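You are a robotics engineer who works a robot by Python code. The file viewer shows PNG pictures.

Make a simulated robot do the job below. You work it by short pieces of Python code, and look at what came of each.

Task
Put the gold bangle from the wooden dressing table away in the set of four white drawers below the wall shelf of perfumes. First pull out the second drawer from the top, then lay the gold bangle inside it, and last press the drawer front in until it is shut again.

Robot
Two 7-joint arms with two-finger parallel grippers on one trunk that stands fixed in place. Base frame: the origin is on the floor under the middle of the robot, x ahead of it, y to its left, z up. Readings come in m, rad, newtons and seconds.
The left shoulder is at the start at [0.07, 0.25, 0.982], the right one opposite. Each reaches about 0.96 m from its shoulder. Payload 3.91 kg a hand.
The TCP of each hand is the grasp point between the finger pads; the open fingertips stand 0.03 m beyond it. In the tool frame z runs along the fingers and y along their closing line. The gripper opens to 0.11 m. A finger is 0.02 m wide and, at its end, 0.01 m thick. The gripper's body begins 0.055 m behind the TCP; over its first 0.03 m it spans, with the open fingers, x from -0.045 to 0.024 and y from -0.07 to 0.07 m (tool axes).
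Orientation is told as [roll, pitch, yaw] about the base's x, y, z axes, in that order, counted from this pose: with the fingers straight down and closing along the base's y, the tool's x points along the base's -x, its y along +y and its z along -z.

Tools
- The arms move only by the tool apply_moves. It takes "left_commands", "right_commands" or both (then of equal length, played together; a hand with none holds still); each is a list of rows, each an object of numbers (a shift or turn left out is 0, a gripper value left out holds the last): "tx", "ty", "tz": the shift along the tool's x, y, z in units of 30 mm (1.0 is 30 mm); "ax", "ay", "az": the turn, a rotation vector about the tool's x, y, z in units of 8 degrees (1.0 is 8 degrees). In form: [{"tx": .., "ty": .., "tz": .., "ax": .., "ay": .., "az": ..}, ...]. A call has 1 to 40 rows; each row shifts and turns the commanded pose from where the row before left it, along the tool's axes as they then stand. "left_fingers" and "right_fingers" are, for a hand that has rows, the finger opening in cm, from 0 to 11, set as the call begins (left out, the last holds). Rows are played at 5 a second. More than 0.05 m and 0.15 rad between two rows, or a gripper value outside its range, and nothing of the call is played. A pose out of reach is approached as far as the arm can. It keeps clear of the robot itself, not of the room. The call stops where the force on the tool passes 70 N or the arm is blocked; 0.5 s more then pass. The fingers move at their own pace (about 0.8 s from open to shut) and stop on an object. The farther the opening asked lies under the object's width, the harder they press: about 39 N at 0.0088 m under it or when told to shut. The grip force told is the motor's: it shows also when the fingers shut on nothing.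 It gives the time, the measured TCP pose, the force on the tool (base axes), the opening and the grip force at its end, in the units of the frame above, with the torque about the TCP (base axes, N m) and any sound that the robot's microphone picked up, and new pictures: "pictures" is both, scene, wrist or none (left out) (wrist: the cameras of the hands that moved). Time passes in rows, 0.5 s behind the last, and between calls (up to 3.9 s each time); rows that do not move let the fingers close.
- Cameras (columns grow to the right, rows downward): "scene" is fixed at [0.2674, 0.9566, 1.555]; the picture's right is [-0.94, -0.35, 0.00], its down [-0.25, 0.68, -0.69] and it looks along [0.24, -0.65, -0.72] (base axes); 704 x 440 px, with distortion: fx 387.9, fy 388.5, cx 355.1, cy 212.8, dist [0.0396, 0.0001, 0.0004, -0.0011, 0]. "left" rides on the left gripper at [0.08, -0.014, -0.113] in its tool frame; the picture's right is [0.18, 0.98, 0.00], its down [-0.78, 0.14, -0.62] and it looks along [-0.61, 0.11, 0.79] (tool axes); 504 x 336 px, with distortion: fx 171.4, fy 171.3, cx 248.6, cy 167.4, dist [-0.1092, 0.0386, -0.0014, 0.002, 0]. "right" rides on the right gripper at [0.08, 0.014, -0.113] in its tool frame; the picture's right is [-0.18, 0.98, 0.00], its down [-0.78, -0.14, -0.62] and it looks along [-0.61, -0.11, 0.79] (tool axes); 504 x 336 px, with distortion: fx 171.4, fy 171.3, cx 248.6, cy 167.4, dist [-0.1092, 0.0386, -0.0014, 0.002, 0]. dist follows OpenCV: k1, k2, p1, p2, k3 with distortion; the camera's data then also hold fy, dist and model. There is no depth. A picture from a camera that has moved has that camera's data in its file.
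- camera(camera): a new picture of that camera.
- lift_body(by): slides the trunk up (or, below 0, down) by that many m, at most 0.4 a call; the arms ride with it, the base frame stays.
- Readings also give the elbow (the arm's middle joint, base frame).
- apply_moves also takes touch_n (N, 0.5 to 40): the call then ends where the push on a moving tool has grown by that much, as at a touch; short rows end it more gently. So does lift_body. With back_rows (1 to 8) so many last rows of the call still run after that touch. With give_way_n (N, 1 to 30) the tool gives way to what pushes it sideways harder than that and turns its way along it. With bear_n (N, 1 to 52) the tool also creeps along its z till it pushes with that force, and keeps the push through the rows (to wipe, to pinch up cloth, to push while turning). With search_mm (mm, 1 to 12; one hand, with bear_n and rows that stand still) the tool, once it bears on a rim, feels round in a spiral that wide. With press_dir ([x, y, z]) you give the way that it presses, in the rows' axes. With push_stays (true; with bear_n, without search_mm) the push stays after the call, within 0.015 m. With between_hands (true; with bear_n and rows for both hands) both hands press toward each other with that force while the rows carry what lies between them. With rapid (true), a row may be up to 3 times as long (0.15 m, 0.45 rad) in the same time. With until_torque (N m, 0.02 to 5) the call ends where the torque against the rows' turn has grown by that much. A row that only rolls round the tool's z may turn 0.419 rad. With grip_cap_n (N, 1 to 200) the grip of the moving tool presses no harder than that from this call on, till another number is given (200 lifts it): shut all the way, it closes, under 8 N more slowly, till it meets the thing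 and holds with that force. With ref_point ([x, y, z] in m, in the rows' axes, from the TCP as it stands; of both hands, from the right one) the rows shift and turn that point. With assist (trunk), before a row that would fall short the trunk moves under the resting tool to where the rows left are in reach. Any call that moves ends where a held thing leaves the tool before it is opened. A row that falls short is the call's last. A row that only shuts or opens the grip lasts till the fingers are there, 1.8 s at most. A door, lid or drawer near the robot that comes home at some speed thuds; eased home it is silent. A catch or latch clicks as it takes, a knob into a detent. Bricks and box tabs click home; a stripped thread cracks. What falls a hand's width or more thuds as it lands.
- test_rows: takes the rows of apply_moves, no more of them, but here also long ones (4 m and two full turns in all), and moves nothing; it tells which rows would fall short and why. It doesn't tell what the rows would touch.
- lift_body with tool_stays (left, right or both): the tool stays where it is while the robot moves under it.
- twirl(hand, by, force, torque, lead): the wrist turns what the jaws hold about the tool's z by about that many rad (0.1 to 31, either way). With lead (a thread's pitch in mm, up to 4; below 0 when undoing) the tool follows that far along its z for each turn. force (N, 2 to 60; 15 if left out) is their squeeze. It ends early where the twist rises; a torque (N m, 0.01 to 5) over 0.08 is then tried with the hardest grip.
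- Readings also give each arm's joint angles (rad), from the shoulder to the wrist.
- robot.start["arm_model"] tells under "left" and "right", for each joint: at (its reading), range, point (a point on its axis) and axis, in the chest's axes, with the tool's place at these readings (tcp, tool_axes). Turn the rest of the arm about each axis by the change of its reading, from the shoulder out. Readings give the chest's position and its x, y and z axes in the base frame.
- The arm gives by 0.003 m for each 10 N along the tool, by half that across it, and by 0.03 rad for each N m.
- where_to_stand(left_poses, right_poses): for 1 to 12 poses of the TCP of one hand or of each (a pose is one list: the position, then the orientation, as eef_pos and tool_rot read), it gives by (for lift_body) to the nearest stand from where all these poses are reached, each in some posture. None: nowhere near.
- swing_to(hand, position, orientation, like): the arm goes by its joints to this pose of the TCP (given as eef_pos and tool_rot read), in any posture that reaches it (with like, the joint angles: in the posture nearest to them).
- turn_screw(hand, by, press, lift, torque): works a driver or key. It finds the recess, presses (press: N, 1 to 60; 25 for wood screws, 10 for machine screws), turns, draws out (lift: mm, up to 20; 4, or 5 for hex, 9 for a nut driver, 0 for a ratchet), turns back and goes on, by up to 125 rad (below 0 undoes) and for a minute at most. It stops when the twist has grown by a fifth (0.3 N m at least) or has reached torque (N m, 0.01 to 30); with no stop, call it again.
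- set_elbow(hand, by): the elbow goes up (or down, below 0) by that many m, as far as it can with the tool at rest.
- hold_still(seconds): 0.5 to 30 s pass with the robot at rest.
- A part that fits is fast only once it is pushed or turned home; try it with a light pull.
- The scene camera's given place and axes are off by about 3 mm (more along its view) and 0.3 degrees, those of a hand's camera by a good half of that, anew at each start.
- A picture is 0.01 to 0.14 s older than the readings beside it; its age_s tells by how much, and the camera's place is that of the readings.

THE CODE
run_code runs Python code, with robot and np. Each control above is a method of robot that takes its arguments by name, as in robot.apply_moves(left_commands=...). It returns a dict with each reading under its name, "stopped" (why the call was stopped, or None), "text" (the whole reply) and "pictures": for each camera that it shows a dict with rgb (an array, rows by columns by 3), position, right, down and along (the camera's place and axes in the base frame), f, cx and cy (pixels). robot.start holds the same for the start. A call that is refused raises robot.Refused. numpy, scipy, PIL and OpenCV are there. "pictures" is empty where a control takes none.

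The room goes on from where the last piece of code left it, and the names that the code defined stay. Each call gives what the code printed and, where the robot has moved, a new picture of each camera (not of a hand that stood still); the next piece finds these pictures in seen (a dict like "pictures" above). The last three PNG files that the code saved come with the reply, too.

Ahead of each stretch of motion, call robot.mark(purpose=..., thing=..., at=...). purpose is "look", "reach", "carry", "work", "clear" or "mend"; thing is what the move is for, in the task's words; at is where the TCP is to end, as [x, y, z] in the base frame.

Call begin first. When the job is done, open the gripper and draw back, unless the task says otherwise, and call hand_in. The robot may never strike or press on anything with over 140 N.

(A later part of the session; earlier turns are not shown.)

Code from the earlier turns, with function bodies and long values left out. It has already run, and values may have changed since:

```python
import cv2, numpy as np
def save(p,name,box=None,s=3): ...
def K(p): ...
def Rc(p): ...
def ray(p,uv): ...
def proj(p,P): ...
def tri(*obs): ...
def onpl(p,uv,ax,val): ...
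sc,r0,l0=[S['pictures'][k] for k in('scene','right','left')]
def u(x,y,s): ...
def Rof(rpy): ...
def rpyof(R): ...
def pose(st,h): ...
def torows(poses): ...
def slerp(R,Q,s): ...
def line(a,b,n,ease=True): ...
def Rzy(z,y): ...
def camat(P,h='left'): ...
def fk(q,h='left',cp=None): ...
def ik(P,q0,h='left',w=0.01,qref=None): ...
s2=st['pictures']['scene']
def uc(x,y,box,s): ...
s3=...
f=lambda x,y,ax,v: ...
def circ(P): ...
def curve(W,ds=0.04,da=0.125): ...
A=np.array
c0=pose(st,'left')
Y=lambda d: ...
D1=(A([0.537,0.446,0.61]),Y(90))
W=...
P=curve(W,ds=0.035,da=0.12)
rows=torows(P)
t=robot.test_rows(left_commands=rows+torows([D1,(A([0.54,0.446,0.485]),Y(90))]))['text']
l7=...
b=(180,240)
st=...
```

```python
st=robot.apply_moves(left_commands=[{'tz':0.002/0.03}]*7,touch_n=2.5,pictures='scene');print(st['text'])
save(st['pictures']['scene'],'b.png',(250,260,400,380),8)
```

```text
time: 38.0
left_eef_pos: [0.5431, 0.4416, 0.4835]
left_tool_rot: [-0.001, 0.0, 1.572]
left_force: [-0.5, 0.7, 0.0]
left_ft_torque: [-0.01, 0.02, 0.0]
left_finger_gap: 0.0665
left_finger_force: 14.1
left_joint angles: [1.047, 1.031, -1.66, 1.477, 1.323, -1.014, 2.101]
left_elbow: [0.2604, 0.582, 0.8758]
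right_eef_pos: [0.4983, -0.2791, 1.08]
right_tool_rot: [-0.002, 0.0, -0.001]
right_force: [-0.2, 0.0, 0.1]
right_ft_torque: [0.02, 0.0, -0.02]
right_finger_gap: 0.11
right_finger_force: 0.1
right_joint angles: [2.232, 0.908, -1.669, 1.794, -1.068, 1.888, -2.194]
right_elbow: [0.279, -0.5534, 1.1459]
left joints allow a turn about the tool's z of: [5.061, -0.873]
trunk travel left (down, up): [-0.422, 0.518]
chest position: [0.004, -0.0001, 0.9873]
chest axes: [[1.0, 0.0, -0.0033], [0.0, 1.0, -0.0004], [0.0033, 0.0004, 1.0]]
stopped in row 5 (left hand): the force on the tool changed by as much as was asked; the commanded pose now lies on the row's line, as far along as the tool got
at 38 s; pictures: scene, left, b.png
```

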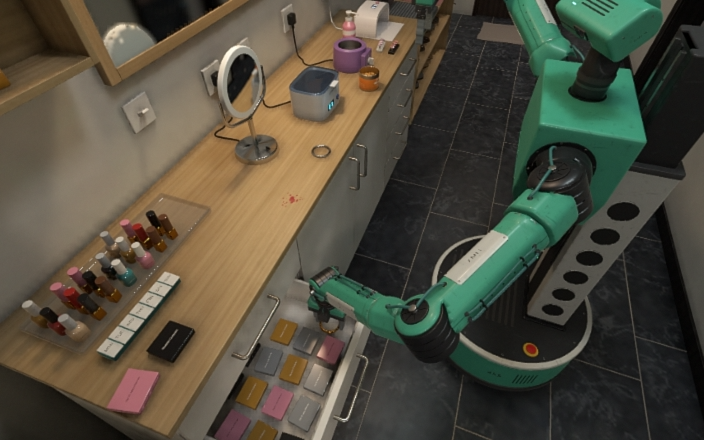

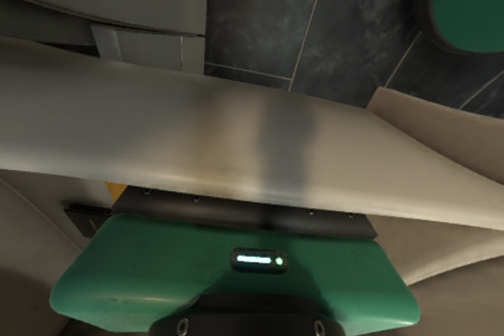

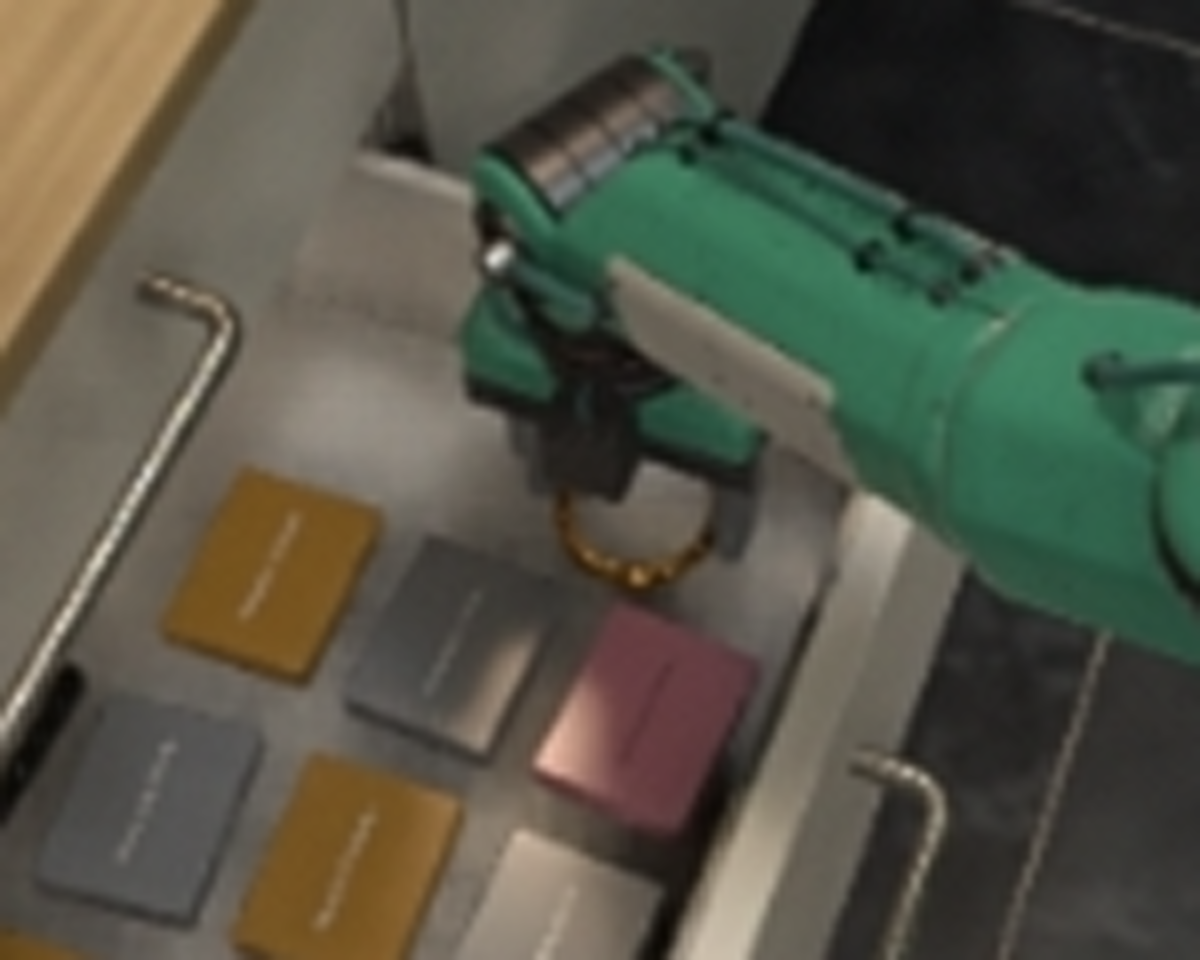

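```python
c0=pose(st,'left');U=(A([0.53,0.447,0.62]),c0[1])
robot.mark(purpose='clear',thing='gold bangle',at=U[0].tolist())
st=robot.apply_moves(left_commands=[{'tx':0.}]*3+torows(line(c0,U,6)),left_fingers=8.3,pictures='both');print(st['text'])
save(st['pictures']['left'],'a.png');save(st['pictures']['scene'],'b.png',(250,260,400,380),8)
c0=pose(st,'left')
a=np.radians(25);RPu=Rzy([np.cos(a),0,-np.sin(a)],[0,0,-1])
PP=(A([0.372,0.48,0.555]),RPu)
W=[c0,(A([0.495,0.455,0.675]),slerp(c0[1],RPu,.12)),(A([0.40,0.475,0.67]),slerp(c0[1],RPu,.45)),(A([0.355,0.48,0.60]),slerp(c0[1],RPu,.8)),PP]
P=curve(W);print(len(P));print(A([p[0]+0.03*p[1][:,2] for p in P]))
print(robot.test_rows(left_commands=torows(P+line(PP,(A([0.63,0.48,0.555]),RPu),10)[1:]))['text'])
```

```text
time: 40.5
left_eef_pos: [0.5291, 0.4477, 0.6212]
left_tool_rot: [-0.001, 0.002, 1.572]
left_force: [0.2, -1.0, 0.6]
left_ft_torque: [0.01, 0.03, -0.04]
left_finger_gap: 0.0823
left_finger_force: 0.0
left_joint angles: [1.229, 1.211, -1.597, 1.74, 1.388, -1.248, 2.135]
left_elbow: [0.2219, 0.6164, 0.9323]
right_eef_pos: [0.4983, -0.2789, 1.0801]
right_tool_rot: [-0.002, 0.0, -0.001]
right_force: [0.0, 0.8, -0.1]
right_ft_torque: [-0.03, 0.0, 0.02]
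right_finger_gap: 0.11
right_finger_force: 0.2
right_joint angles: [2.232, 0.908, -1.669, 1.794, -1.068, 1.888, -2.194]
right_elbow: [0.279, -0.5534, 1.1459]
left joints allow a turn about the tool's z of: [5.061, -0.873]
trunk travel left (down, up): [-0.422, 0.518]
chest position: [0.0039, 0.0001, 0.9871]
chest axes: [[1.0, 0.0, -0.0033], [0.0, 1.0, -0.0005], [0.0033, 0.0005, 1.0]]
13
[[0.529 0.448 0.591]
 [0.524 0.449 0.606]
 [0.514 0.451 0.629]
 [0.492 0.457 0.645]
 [0.461 0.464 0.645]
 [0.432 0.471 0.645]
 [0.412 0.475 0.643]
 [0.396 0.478 0.63 ]
 [0.383 0.479 0.607]
 [0.379 0.48  0.583]
 [0.384 0.48  0.565]
 [0.392 0.48  0.551]
 [0.399 0.48  0.542]]
every row is in reach
at 40 s; pictures: scene, left, a.png, b.png
```

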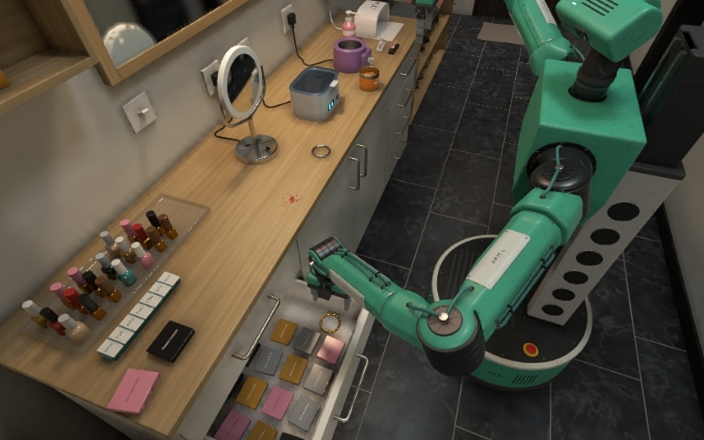

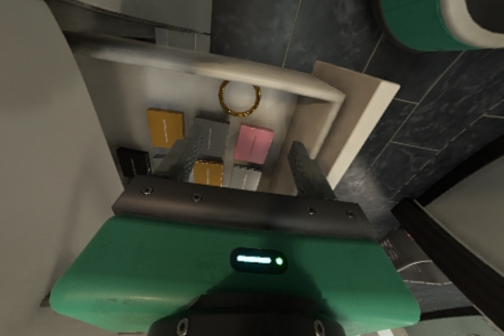

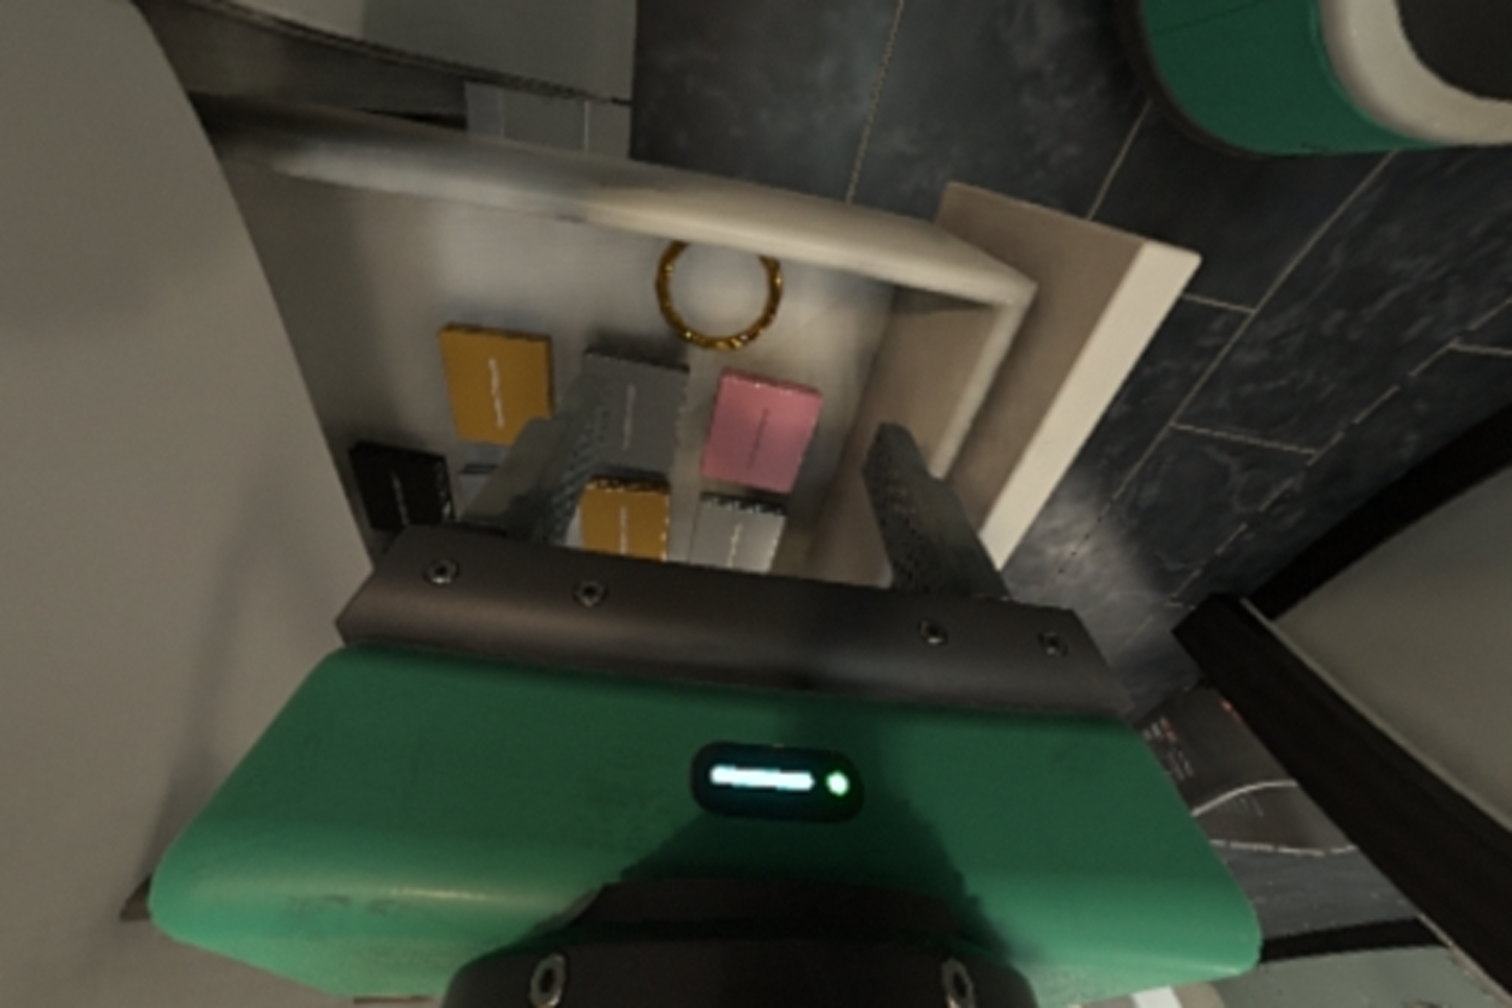

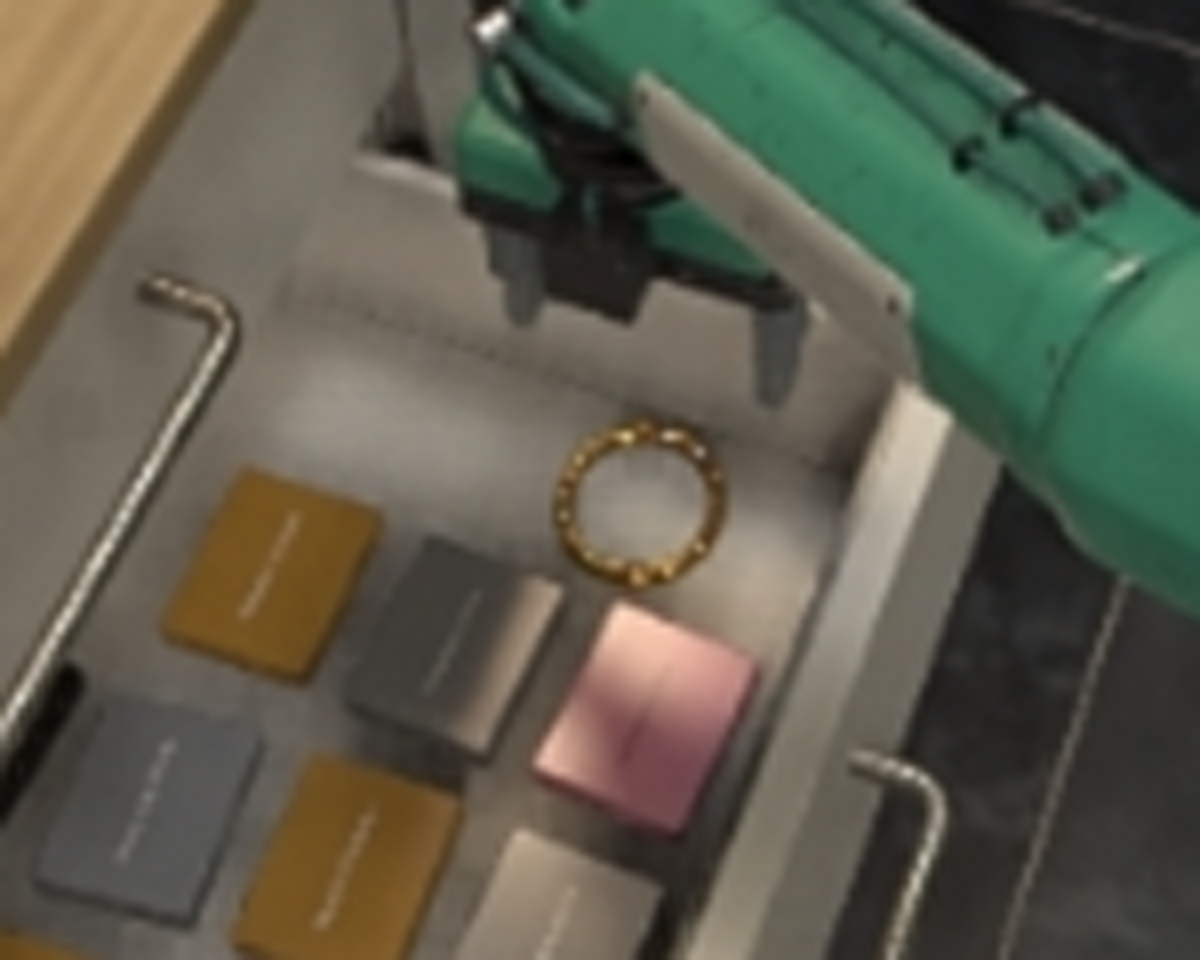

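```python
robot.mark(purpose='reach',thing='drawer front',at=PP[0].tolist())
st=robot.apply_moves(left_commands=torows(P),left_fingers=0);print(st['text'])
c0=pose(st,'left')
if not st['stopped'] and np.linalg.norm(c0[0]-PP[0])<0.008:
    E=(A([0.610,0.48,0.555]),RPu)
    ss=np.linspace(0,1,19);ss=0.15*ss+0.85*(3*ss**2-2*ss**3)
    rows=torows([(c0[0]+(E[0]-c0[0])*s,slerp(c0[1],E[1],s)) for s in ss])
    t=robot.test_rows(left_commands=rows)['text'];print(t)
    if t.startswith('every'):
        robot.mark(purpose='work',thing='drawer front',at=[0.627,0.48,0.555])
        st=robot.apply_moves(left_commands=rows,pictures='both');print(st['text'])
        save(st['pictures']['left'],'a.png');save(st['pictures']['scene'],'b.png',(180,200,480,440),5)
```

```text
time: 45.3
left_eef_pos: [0.3715, 0.479, 0.5551]
left_tool_rot: [-1.142, 0.001, 1.575]
left_force: [0.9, 0.4, -0.9]
left_ft_torque: [0.01, 0.0, 0.01]
left_finger_gap: 0.0224
left_finger_force: 0.0
left_joint angles: [-0.778, 0.506, 0.346, 2.035, 0.796, -0.225, 1.375]
left_elbow: [-0.1578, 0.4493, 0.7238]
right_eef_pos: [0.4982, -0.2794, 1.08]
right_tool_rot: [-0.002, 0.0, -0.001]
right_force: [0.5, 0.2, -0.5]
right_ft_torque: [-0.01, 0.01, -0.02]
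right_finger_gap: 0.11
right_finger_force: 0.0
right_joint angles: [2.229, 0.906, -1.669, 1.791, -1.072, 1.887, -2.197]
right_elbow: [0.2804, -0.5527, 1.1484]
left joints allow a turn about the tool's z of: [6.283, -2.443]
trunk travel left (down, up): [-0.422, 0.518]
chest position: [0.0022, -0.0011, 0.987]
chest axes: [[1.0, 0.0001, -0.0017], [-0.0001, 1.0, 0.0], [0.0017, 0.0, 1.0]]
every row is in reach
time: 50.0
left_eef_pos: [0.6108, 0.4806, 0.5536]
left_tool_rot: [-1.129, -0.002, 1.572]
left_force: [-2.4, 1.3, 0.2]
left_ft_torque: [-0.02, 0.03, 0.02]
left_finger_gap: 0.0
left_finger_force: 16.7
left_joint angles: [-0.058, 0.48, 0.131, 1.628, 0.648, -0.499, 1.388]
left_elbow: [0.0701, 0.4378, 0.6341]
right_eef_pos: [0.4983, -0.2793, 1.08]
right_tool_rot: [-0.002, 0.0, -0.001]
right_force: [-0.7, -0.2, 0.4]
right_ft_torque: [-0.03, -0.01, -0.01]
right_finger_gap: 0.11
right_finger_force: 0.1
right_joint angles: [2.231, 0.908, -1.669, 1.792, -1.07, 1.888, -2.196]
right_elbow: [0.2784, -0.5539, 1.1459]
left joints allow a turn about the tool's z of: [6.283, -2.443]
trunk travel left (down, up): [-0.422, 0.518]
chest position: [0.0033, 0.0001, 0.9873]
chest axes: [[1.0, 0.0001, -0.0026], [-0.0001, 1.0, -0.0002], [0.0026, 0.0002, 1.0]]
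at 50 s; pictures: scene, left, a.png, b.png
```

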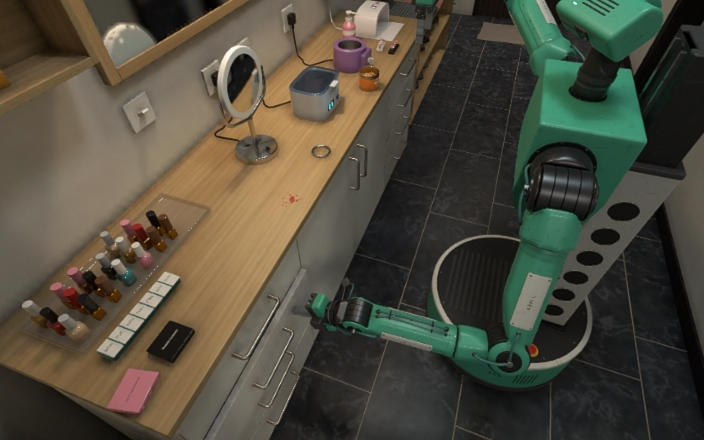

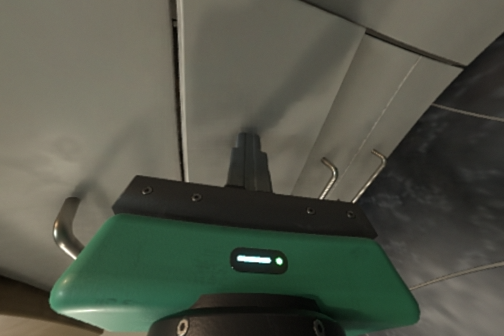

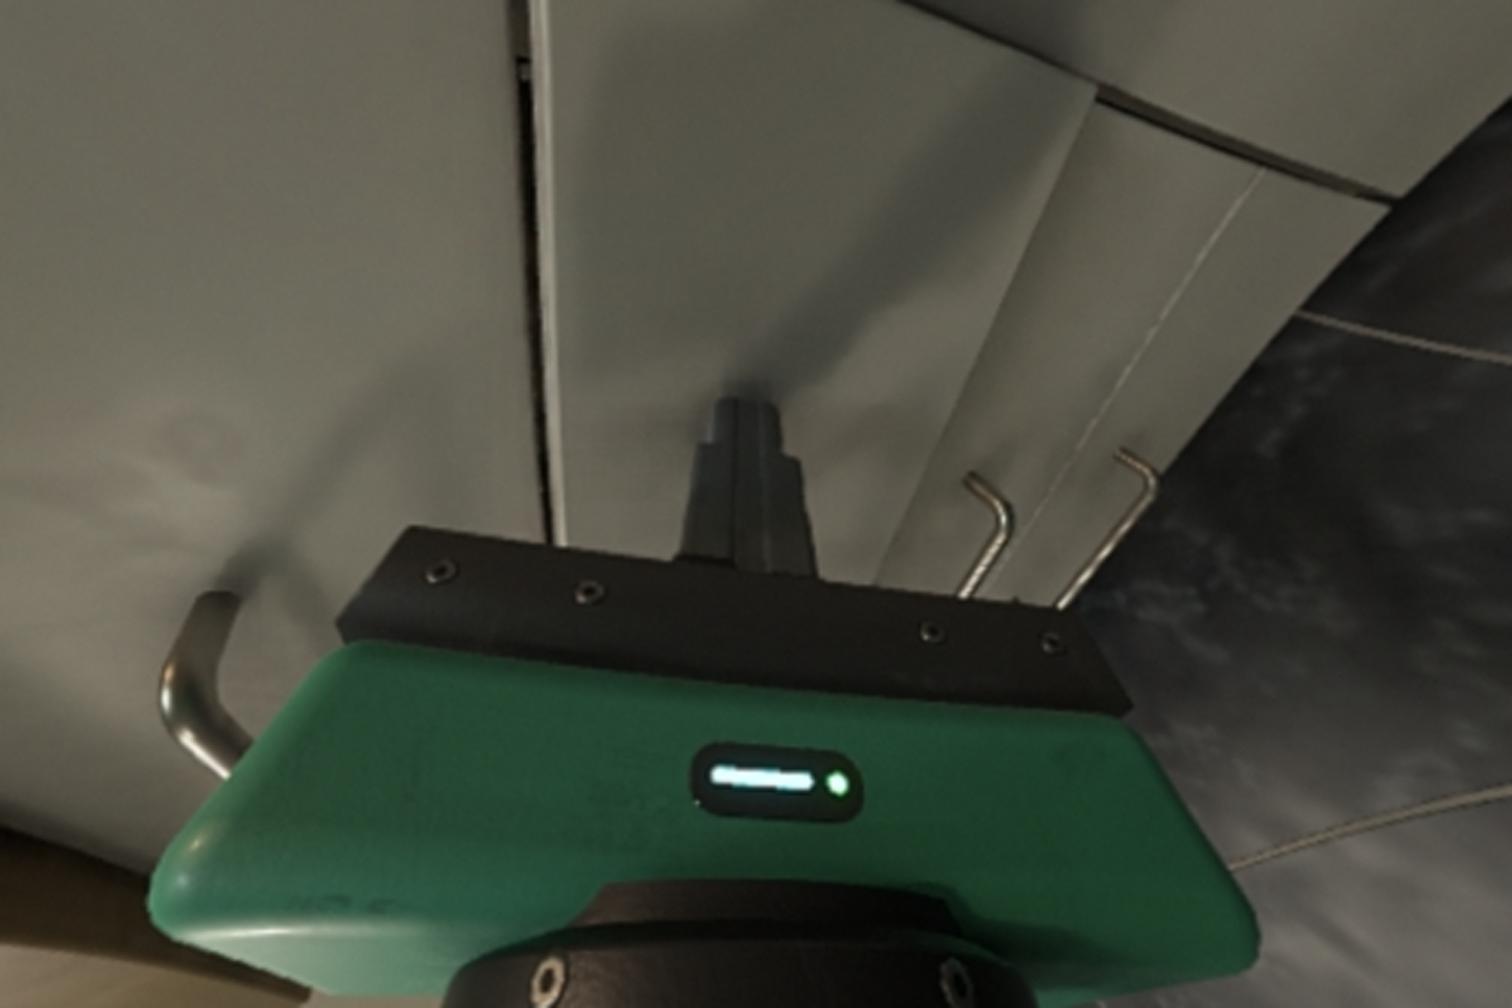

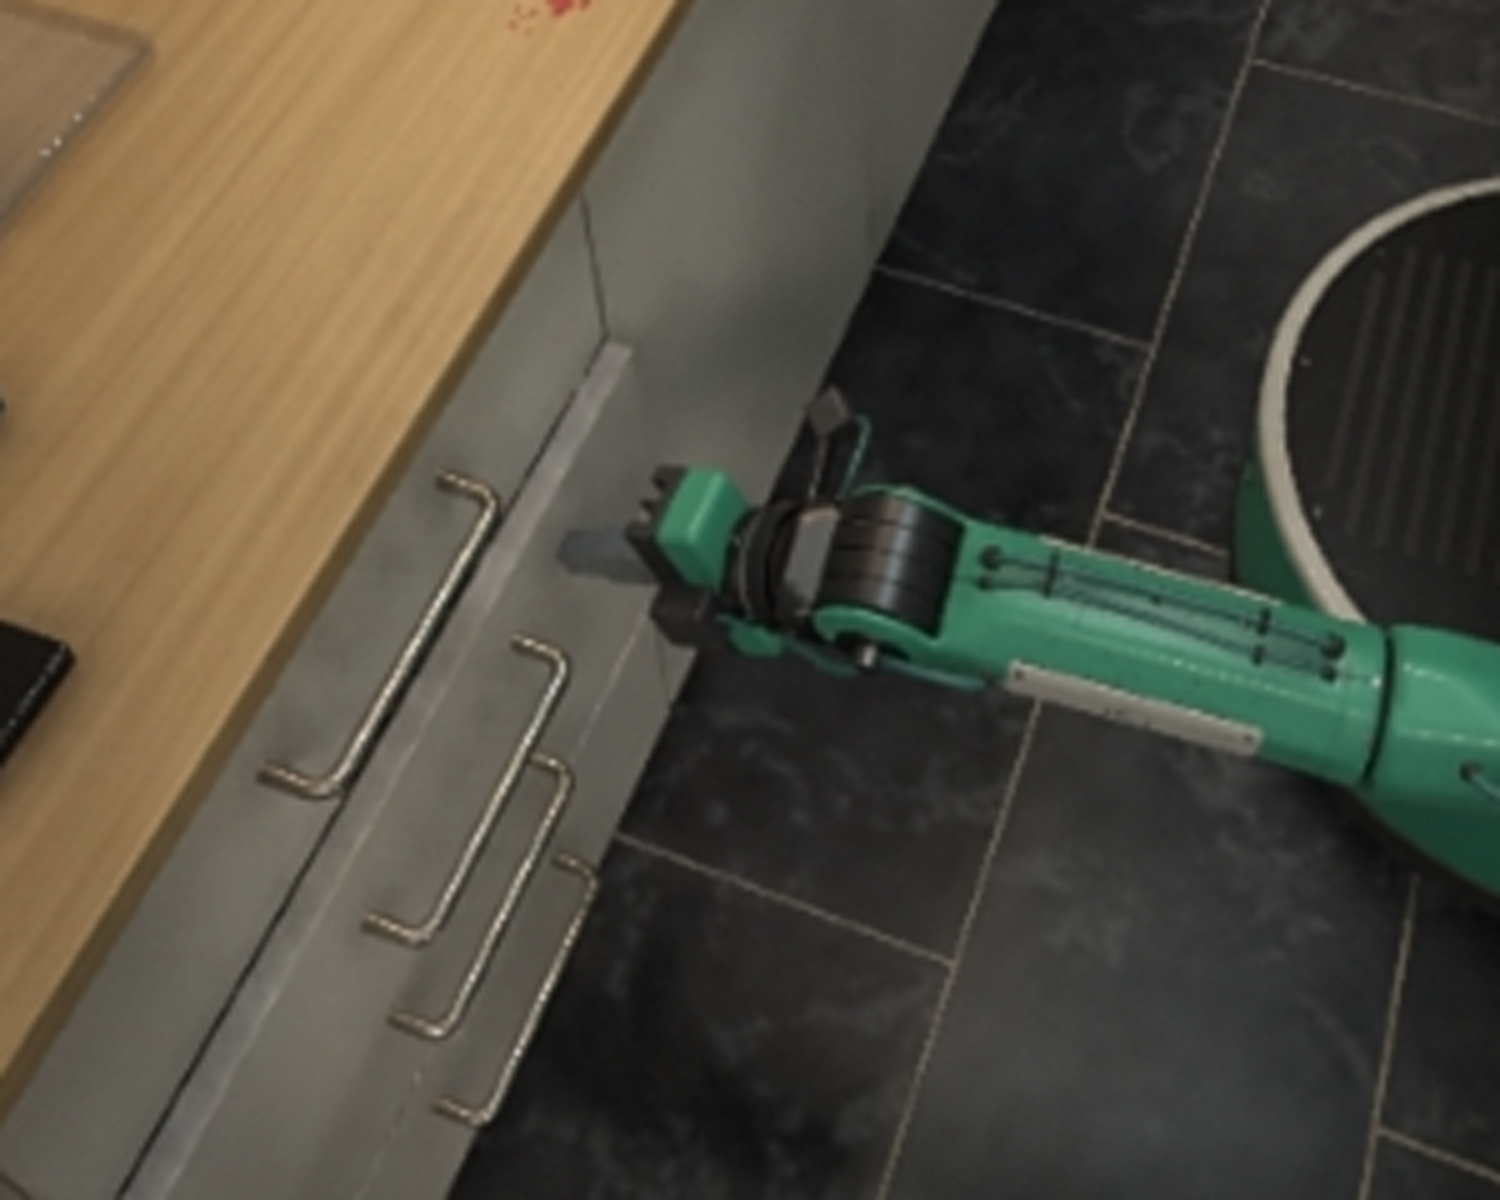

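```python
c0=pose(st,'left')
st=robot.apply_moves(left_commands=torows(line(c0,(c0[0]+[0.03,0,0],c0[1]),10,ease=False)),touch_n=9,pictures='both');print(st['text'])
save(st['pictures']['left'],'a.png')
im=np.hstack([sc['rgb'][260:440,190:340],st['pictures']['scene']['rgb'][260:440,190:340]]);save({'rgb':im},'b.png',s=5)
```

```text
time: 52.3
left_eef_pos: [0.6289, 0.481, 0.5512]
left_tool_rot: [-1.129, -0.002, 1.572]
left_force: [-3.3, -0.3, 1.1]
left_ft_torque: [-0.03, 0.05, -0.04]
left_finger_gap: 0.0
left_finger_force: 17.3
left_joint angles: [-0.009, 0.494, 0.093, 1.58, 0.639, -0.487, 1.407]
left_elbow: [0.0871, 0.441, 0.637]
right_eef_pos: [0.4994, -0.2805, 1.0796]
right_tool_rot: [-0.002, 0.0, -0.001]
right_force: [0.1, -0.3, -0.1]
right_ft_torque: [0.0, 0.0, -0.02]
right_finger_gap: 0.11
right_finger_force: 0.1
right_joint angles: [2.231, 0.908, -1.667, 1.791, -1.07, 1.888, -2.196]
right_elbow: [0.278, -0.5525, 1.1417]
left joints allow a turn about the tool's z of: [6.283, -2.618]
trunk travel left (down, up): [-0.422, 0.518]
chest position: [0.0033, 0.0, 0.9868]
chest axes: [[1.0, -0.0004, -0.0025], [0.0004, 1.0, -0.0001], [0.0025, 0.0001, 1.0]]
heard: thud
stopped in row 9 (left hand): the force on the tool changed by as much as was asked; the commanded pose now lies on the row's line, as far along as the tool got
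at 52 s; pictures: scene, left, a.png, b.png
```

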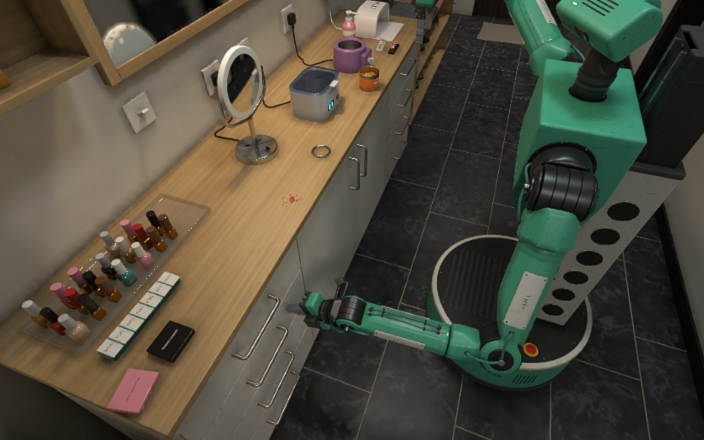

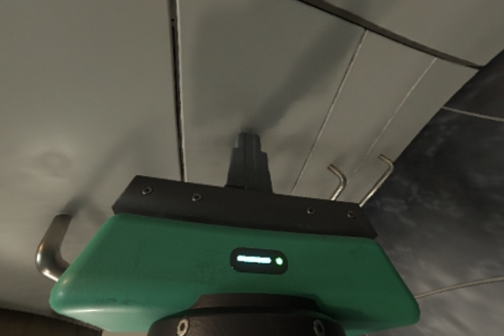

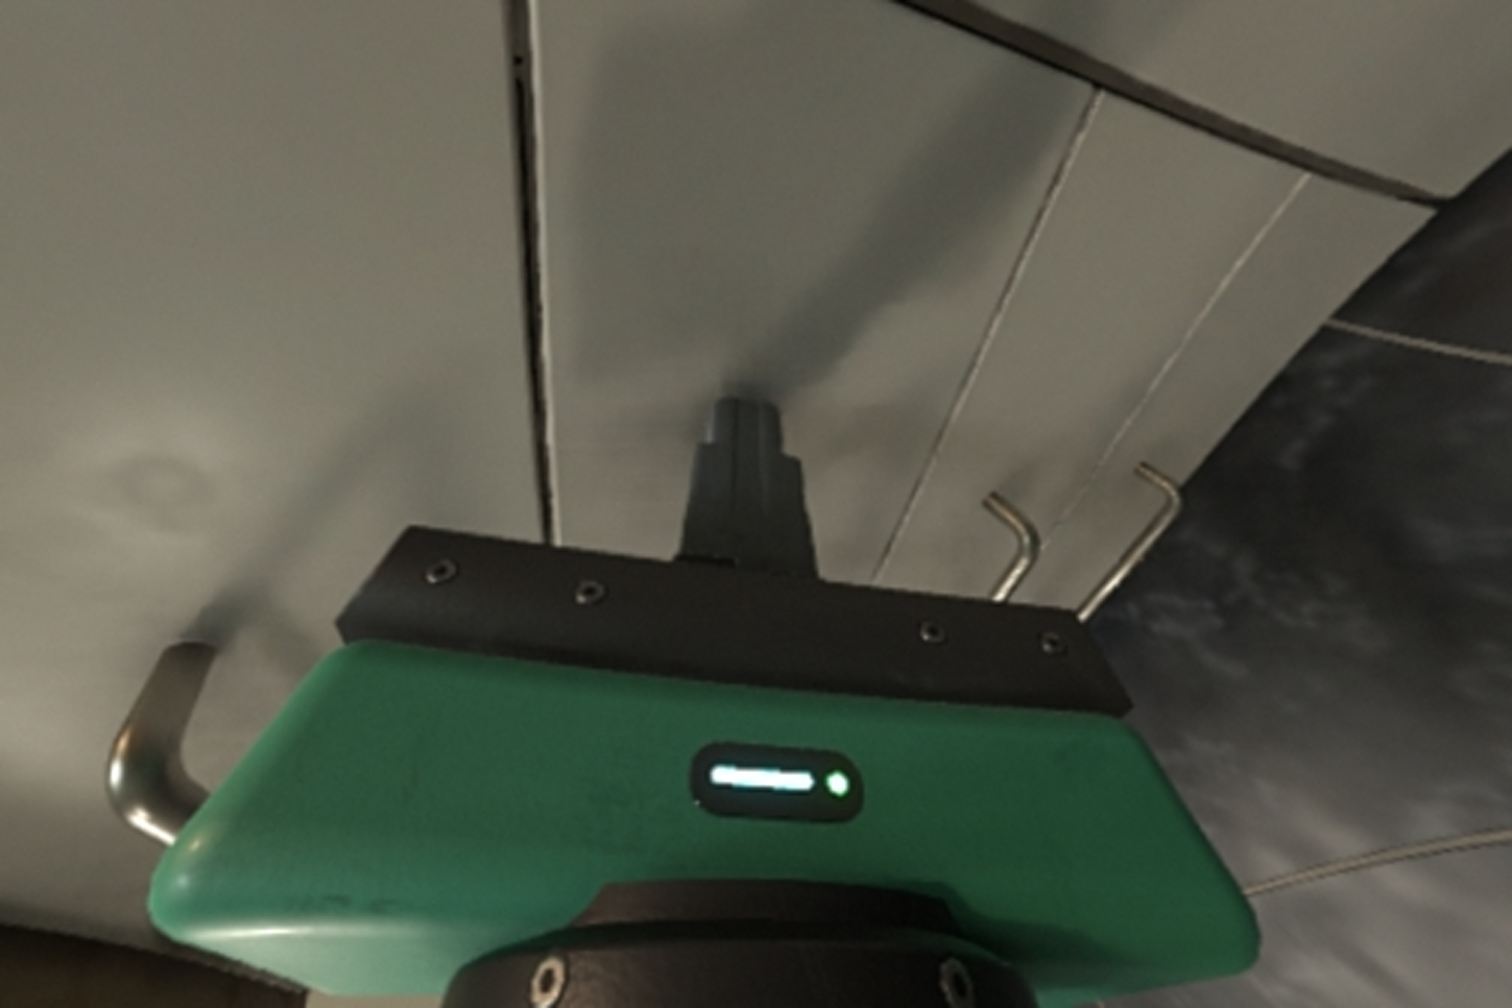

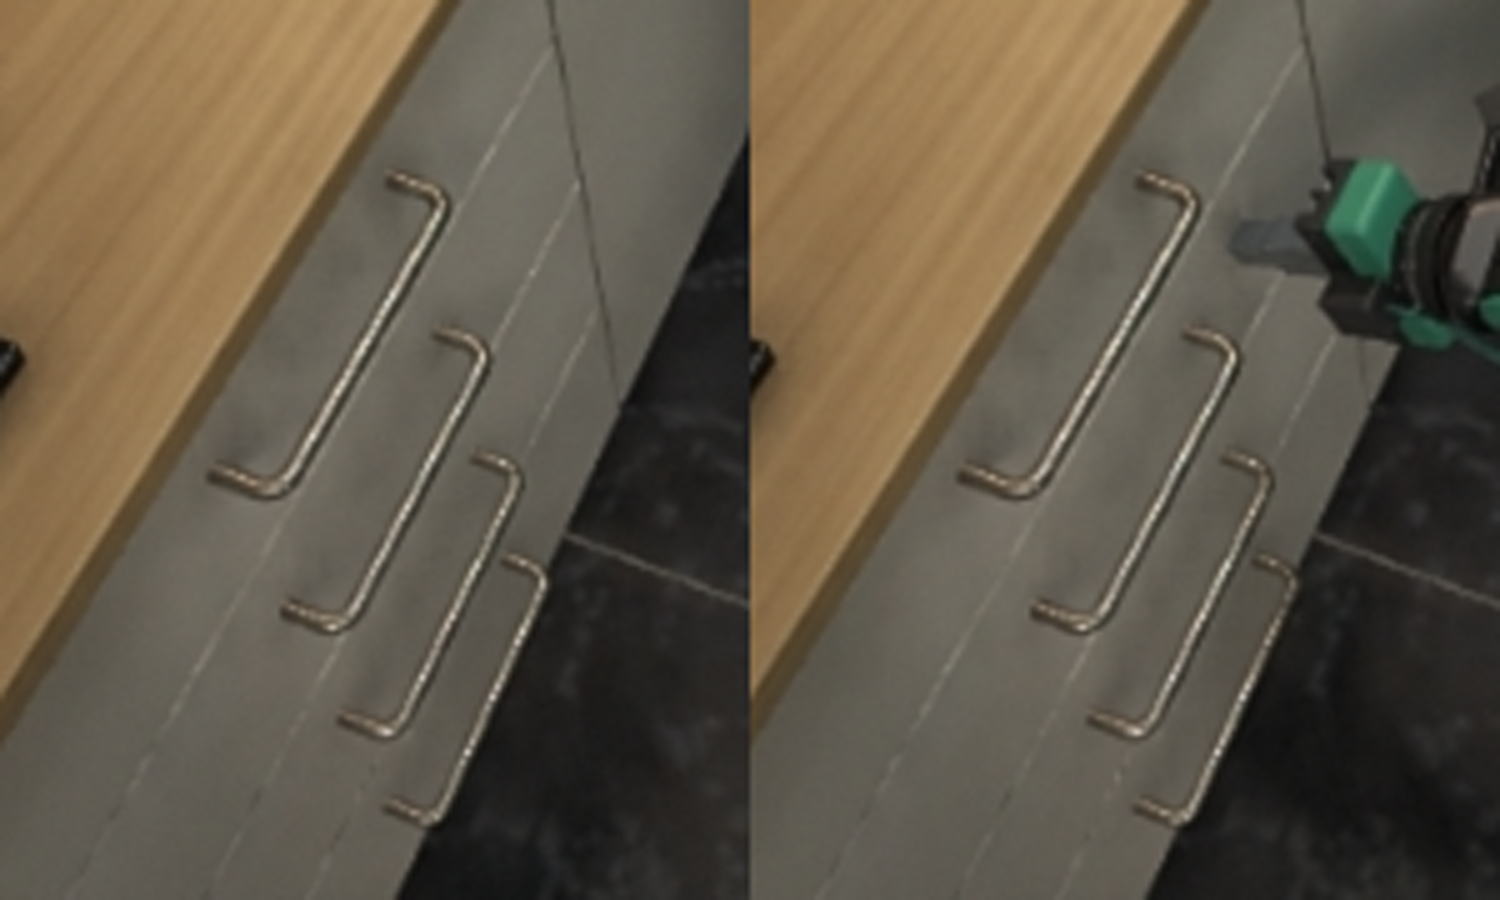

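```python
c0=pose(st,'left');e=c0[0]+[-0.15,0,0.05]
robot.mark(purpose='clear',thing='drawer front',at=e.tolist())
rows=torows(line(c0,(e,c0[1]),7))
st=robot.apply_moves(left_commands=rows[:2])
st=robot.apply_moves(left_commands=rows[2:],left_fingers=11,grip_cap_n=200,pictures='both');print(st['text'])
sf=st['pictures']['scene']
save({'rgb':np.hstack([s2['rgb'][:,:430],sf['rgb'][:,:430]])},'b.png',s=2)
save({'rgb':np.clip(np.abs(sf['rgb'].astype(int)-s2['rgb'])*3,0,255).astype(np.uint8)},'a.png',s=2)
```

```text
time: 54.8
left_eef_pos: [0.4776, 0.4787, 0.604]
left_tool_rot: [-1.123, -0.001, 1.568]
left_force: [0.1, 0.1, -0.1]
left_ft_torque: [-0.02, 0.0, -0.01]
left_finger_gap: 0.1098
left_finger_force: 0.1
left_joint angles: [-0.45, 0.51, 0.33, 2.014, 0.677, -0.541, 1.475]
left_elbow: [-0.0625, 0.4526, 0.6662]
right_eef_pos: [0.4995, -0.2801, 1.0795]
right_tool_rot: [-0.002, 0.0, -0.001]
right_force: [0.3, 0.0, -0.3]
right_ft_torque: [-0.02, -0.04, -0.02]
right_finger_gap: 0.11
right_finger_force: 0.0
right_joint angles: [2.229, 0.908, -1.669, 1.792, -1.072, 1.887, -2.196]
right_elbow: [0.2804, -0.5535, 1.1446]
left joints allow a turn about the tool's z of: [6.283, -2.443]
trunk travel left (down, up): [-0.422, 0.518]
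chest position: [0.0029, 0.0, 0.9877]
chest axes: [[1.0, 0.0, -0.0023], [0.0, 1.0, -0.0001], [0.0023, 0.0001, 1.0]]
at 55 s; pictures: scene, left, b.png, a.png
```

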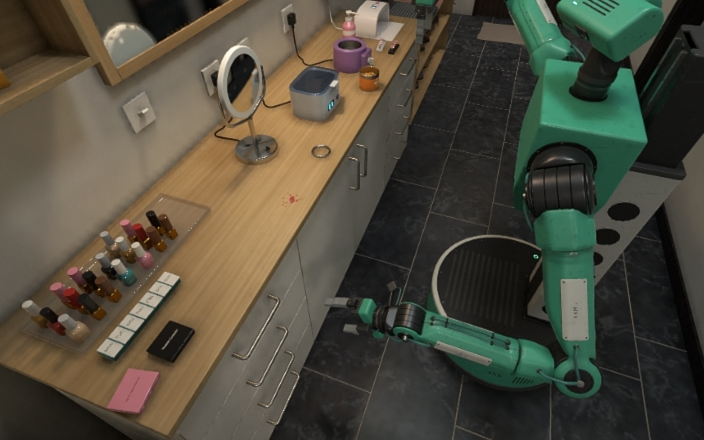

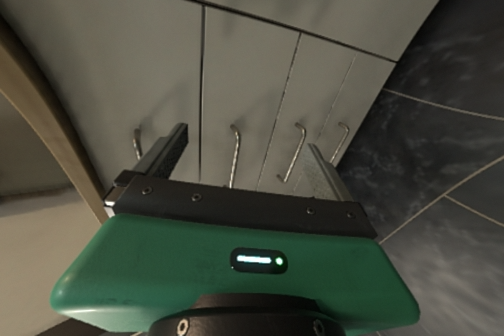

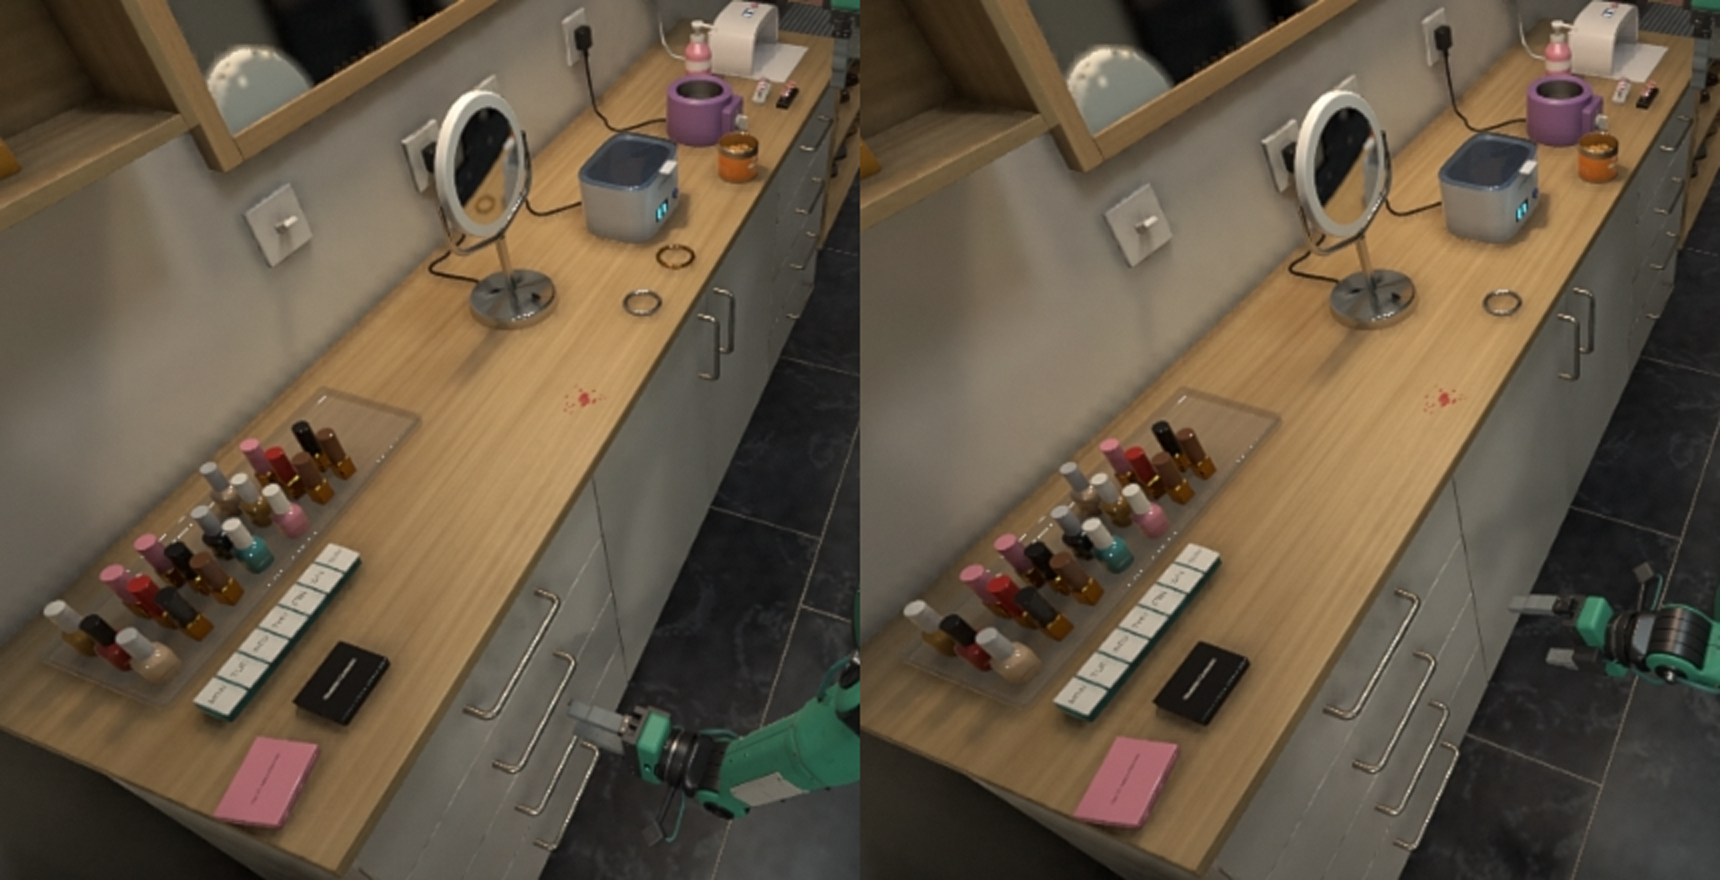

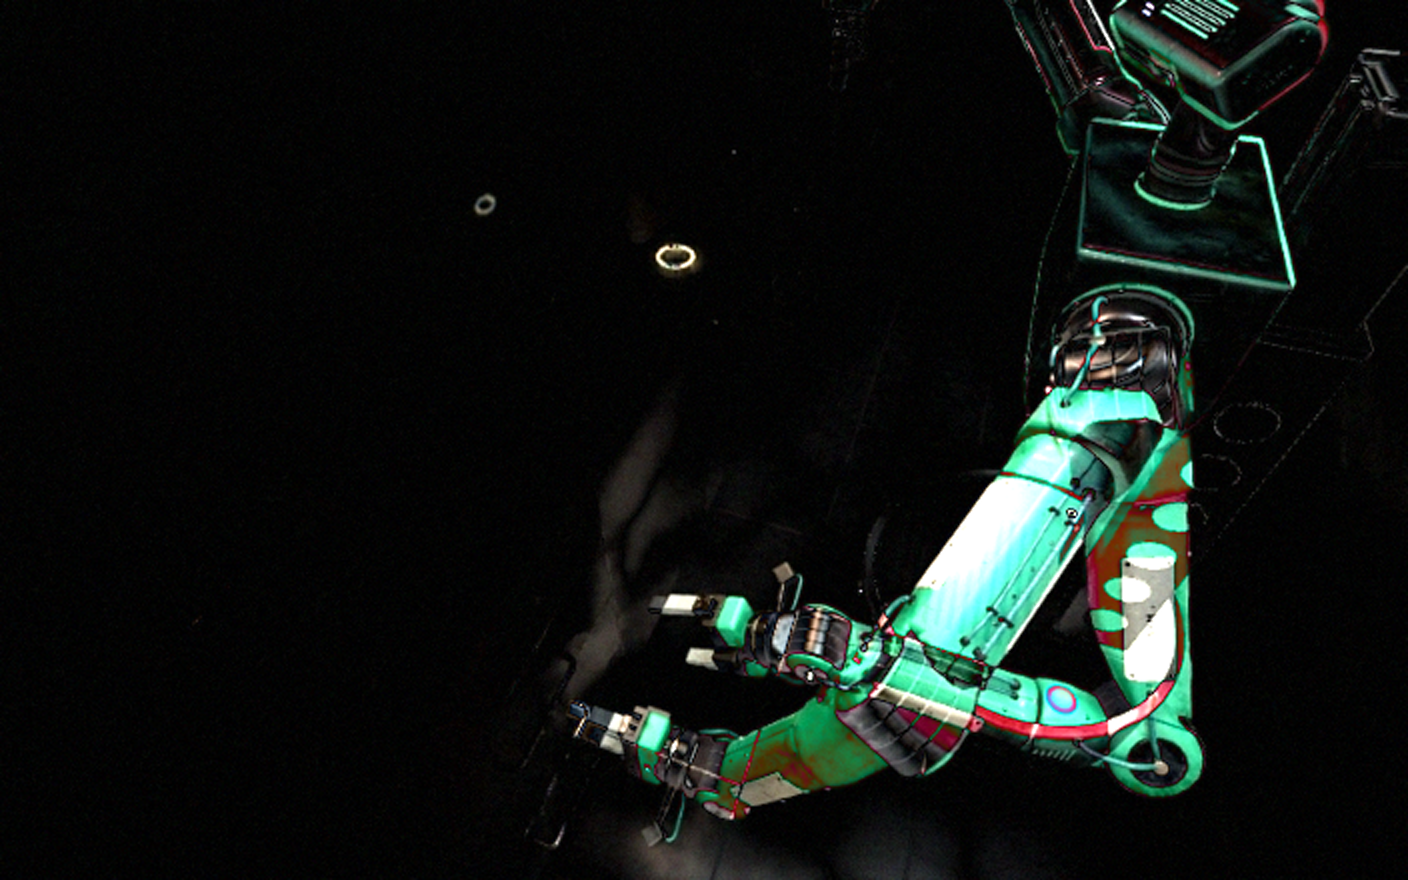

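Request:
hand_in()

```text
Handed in.
```

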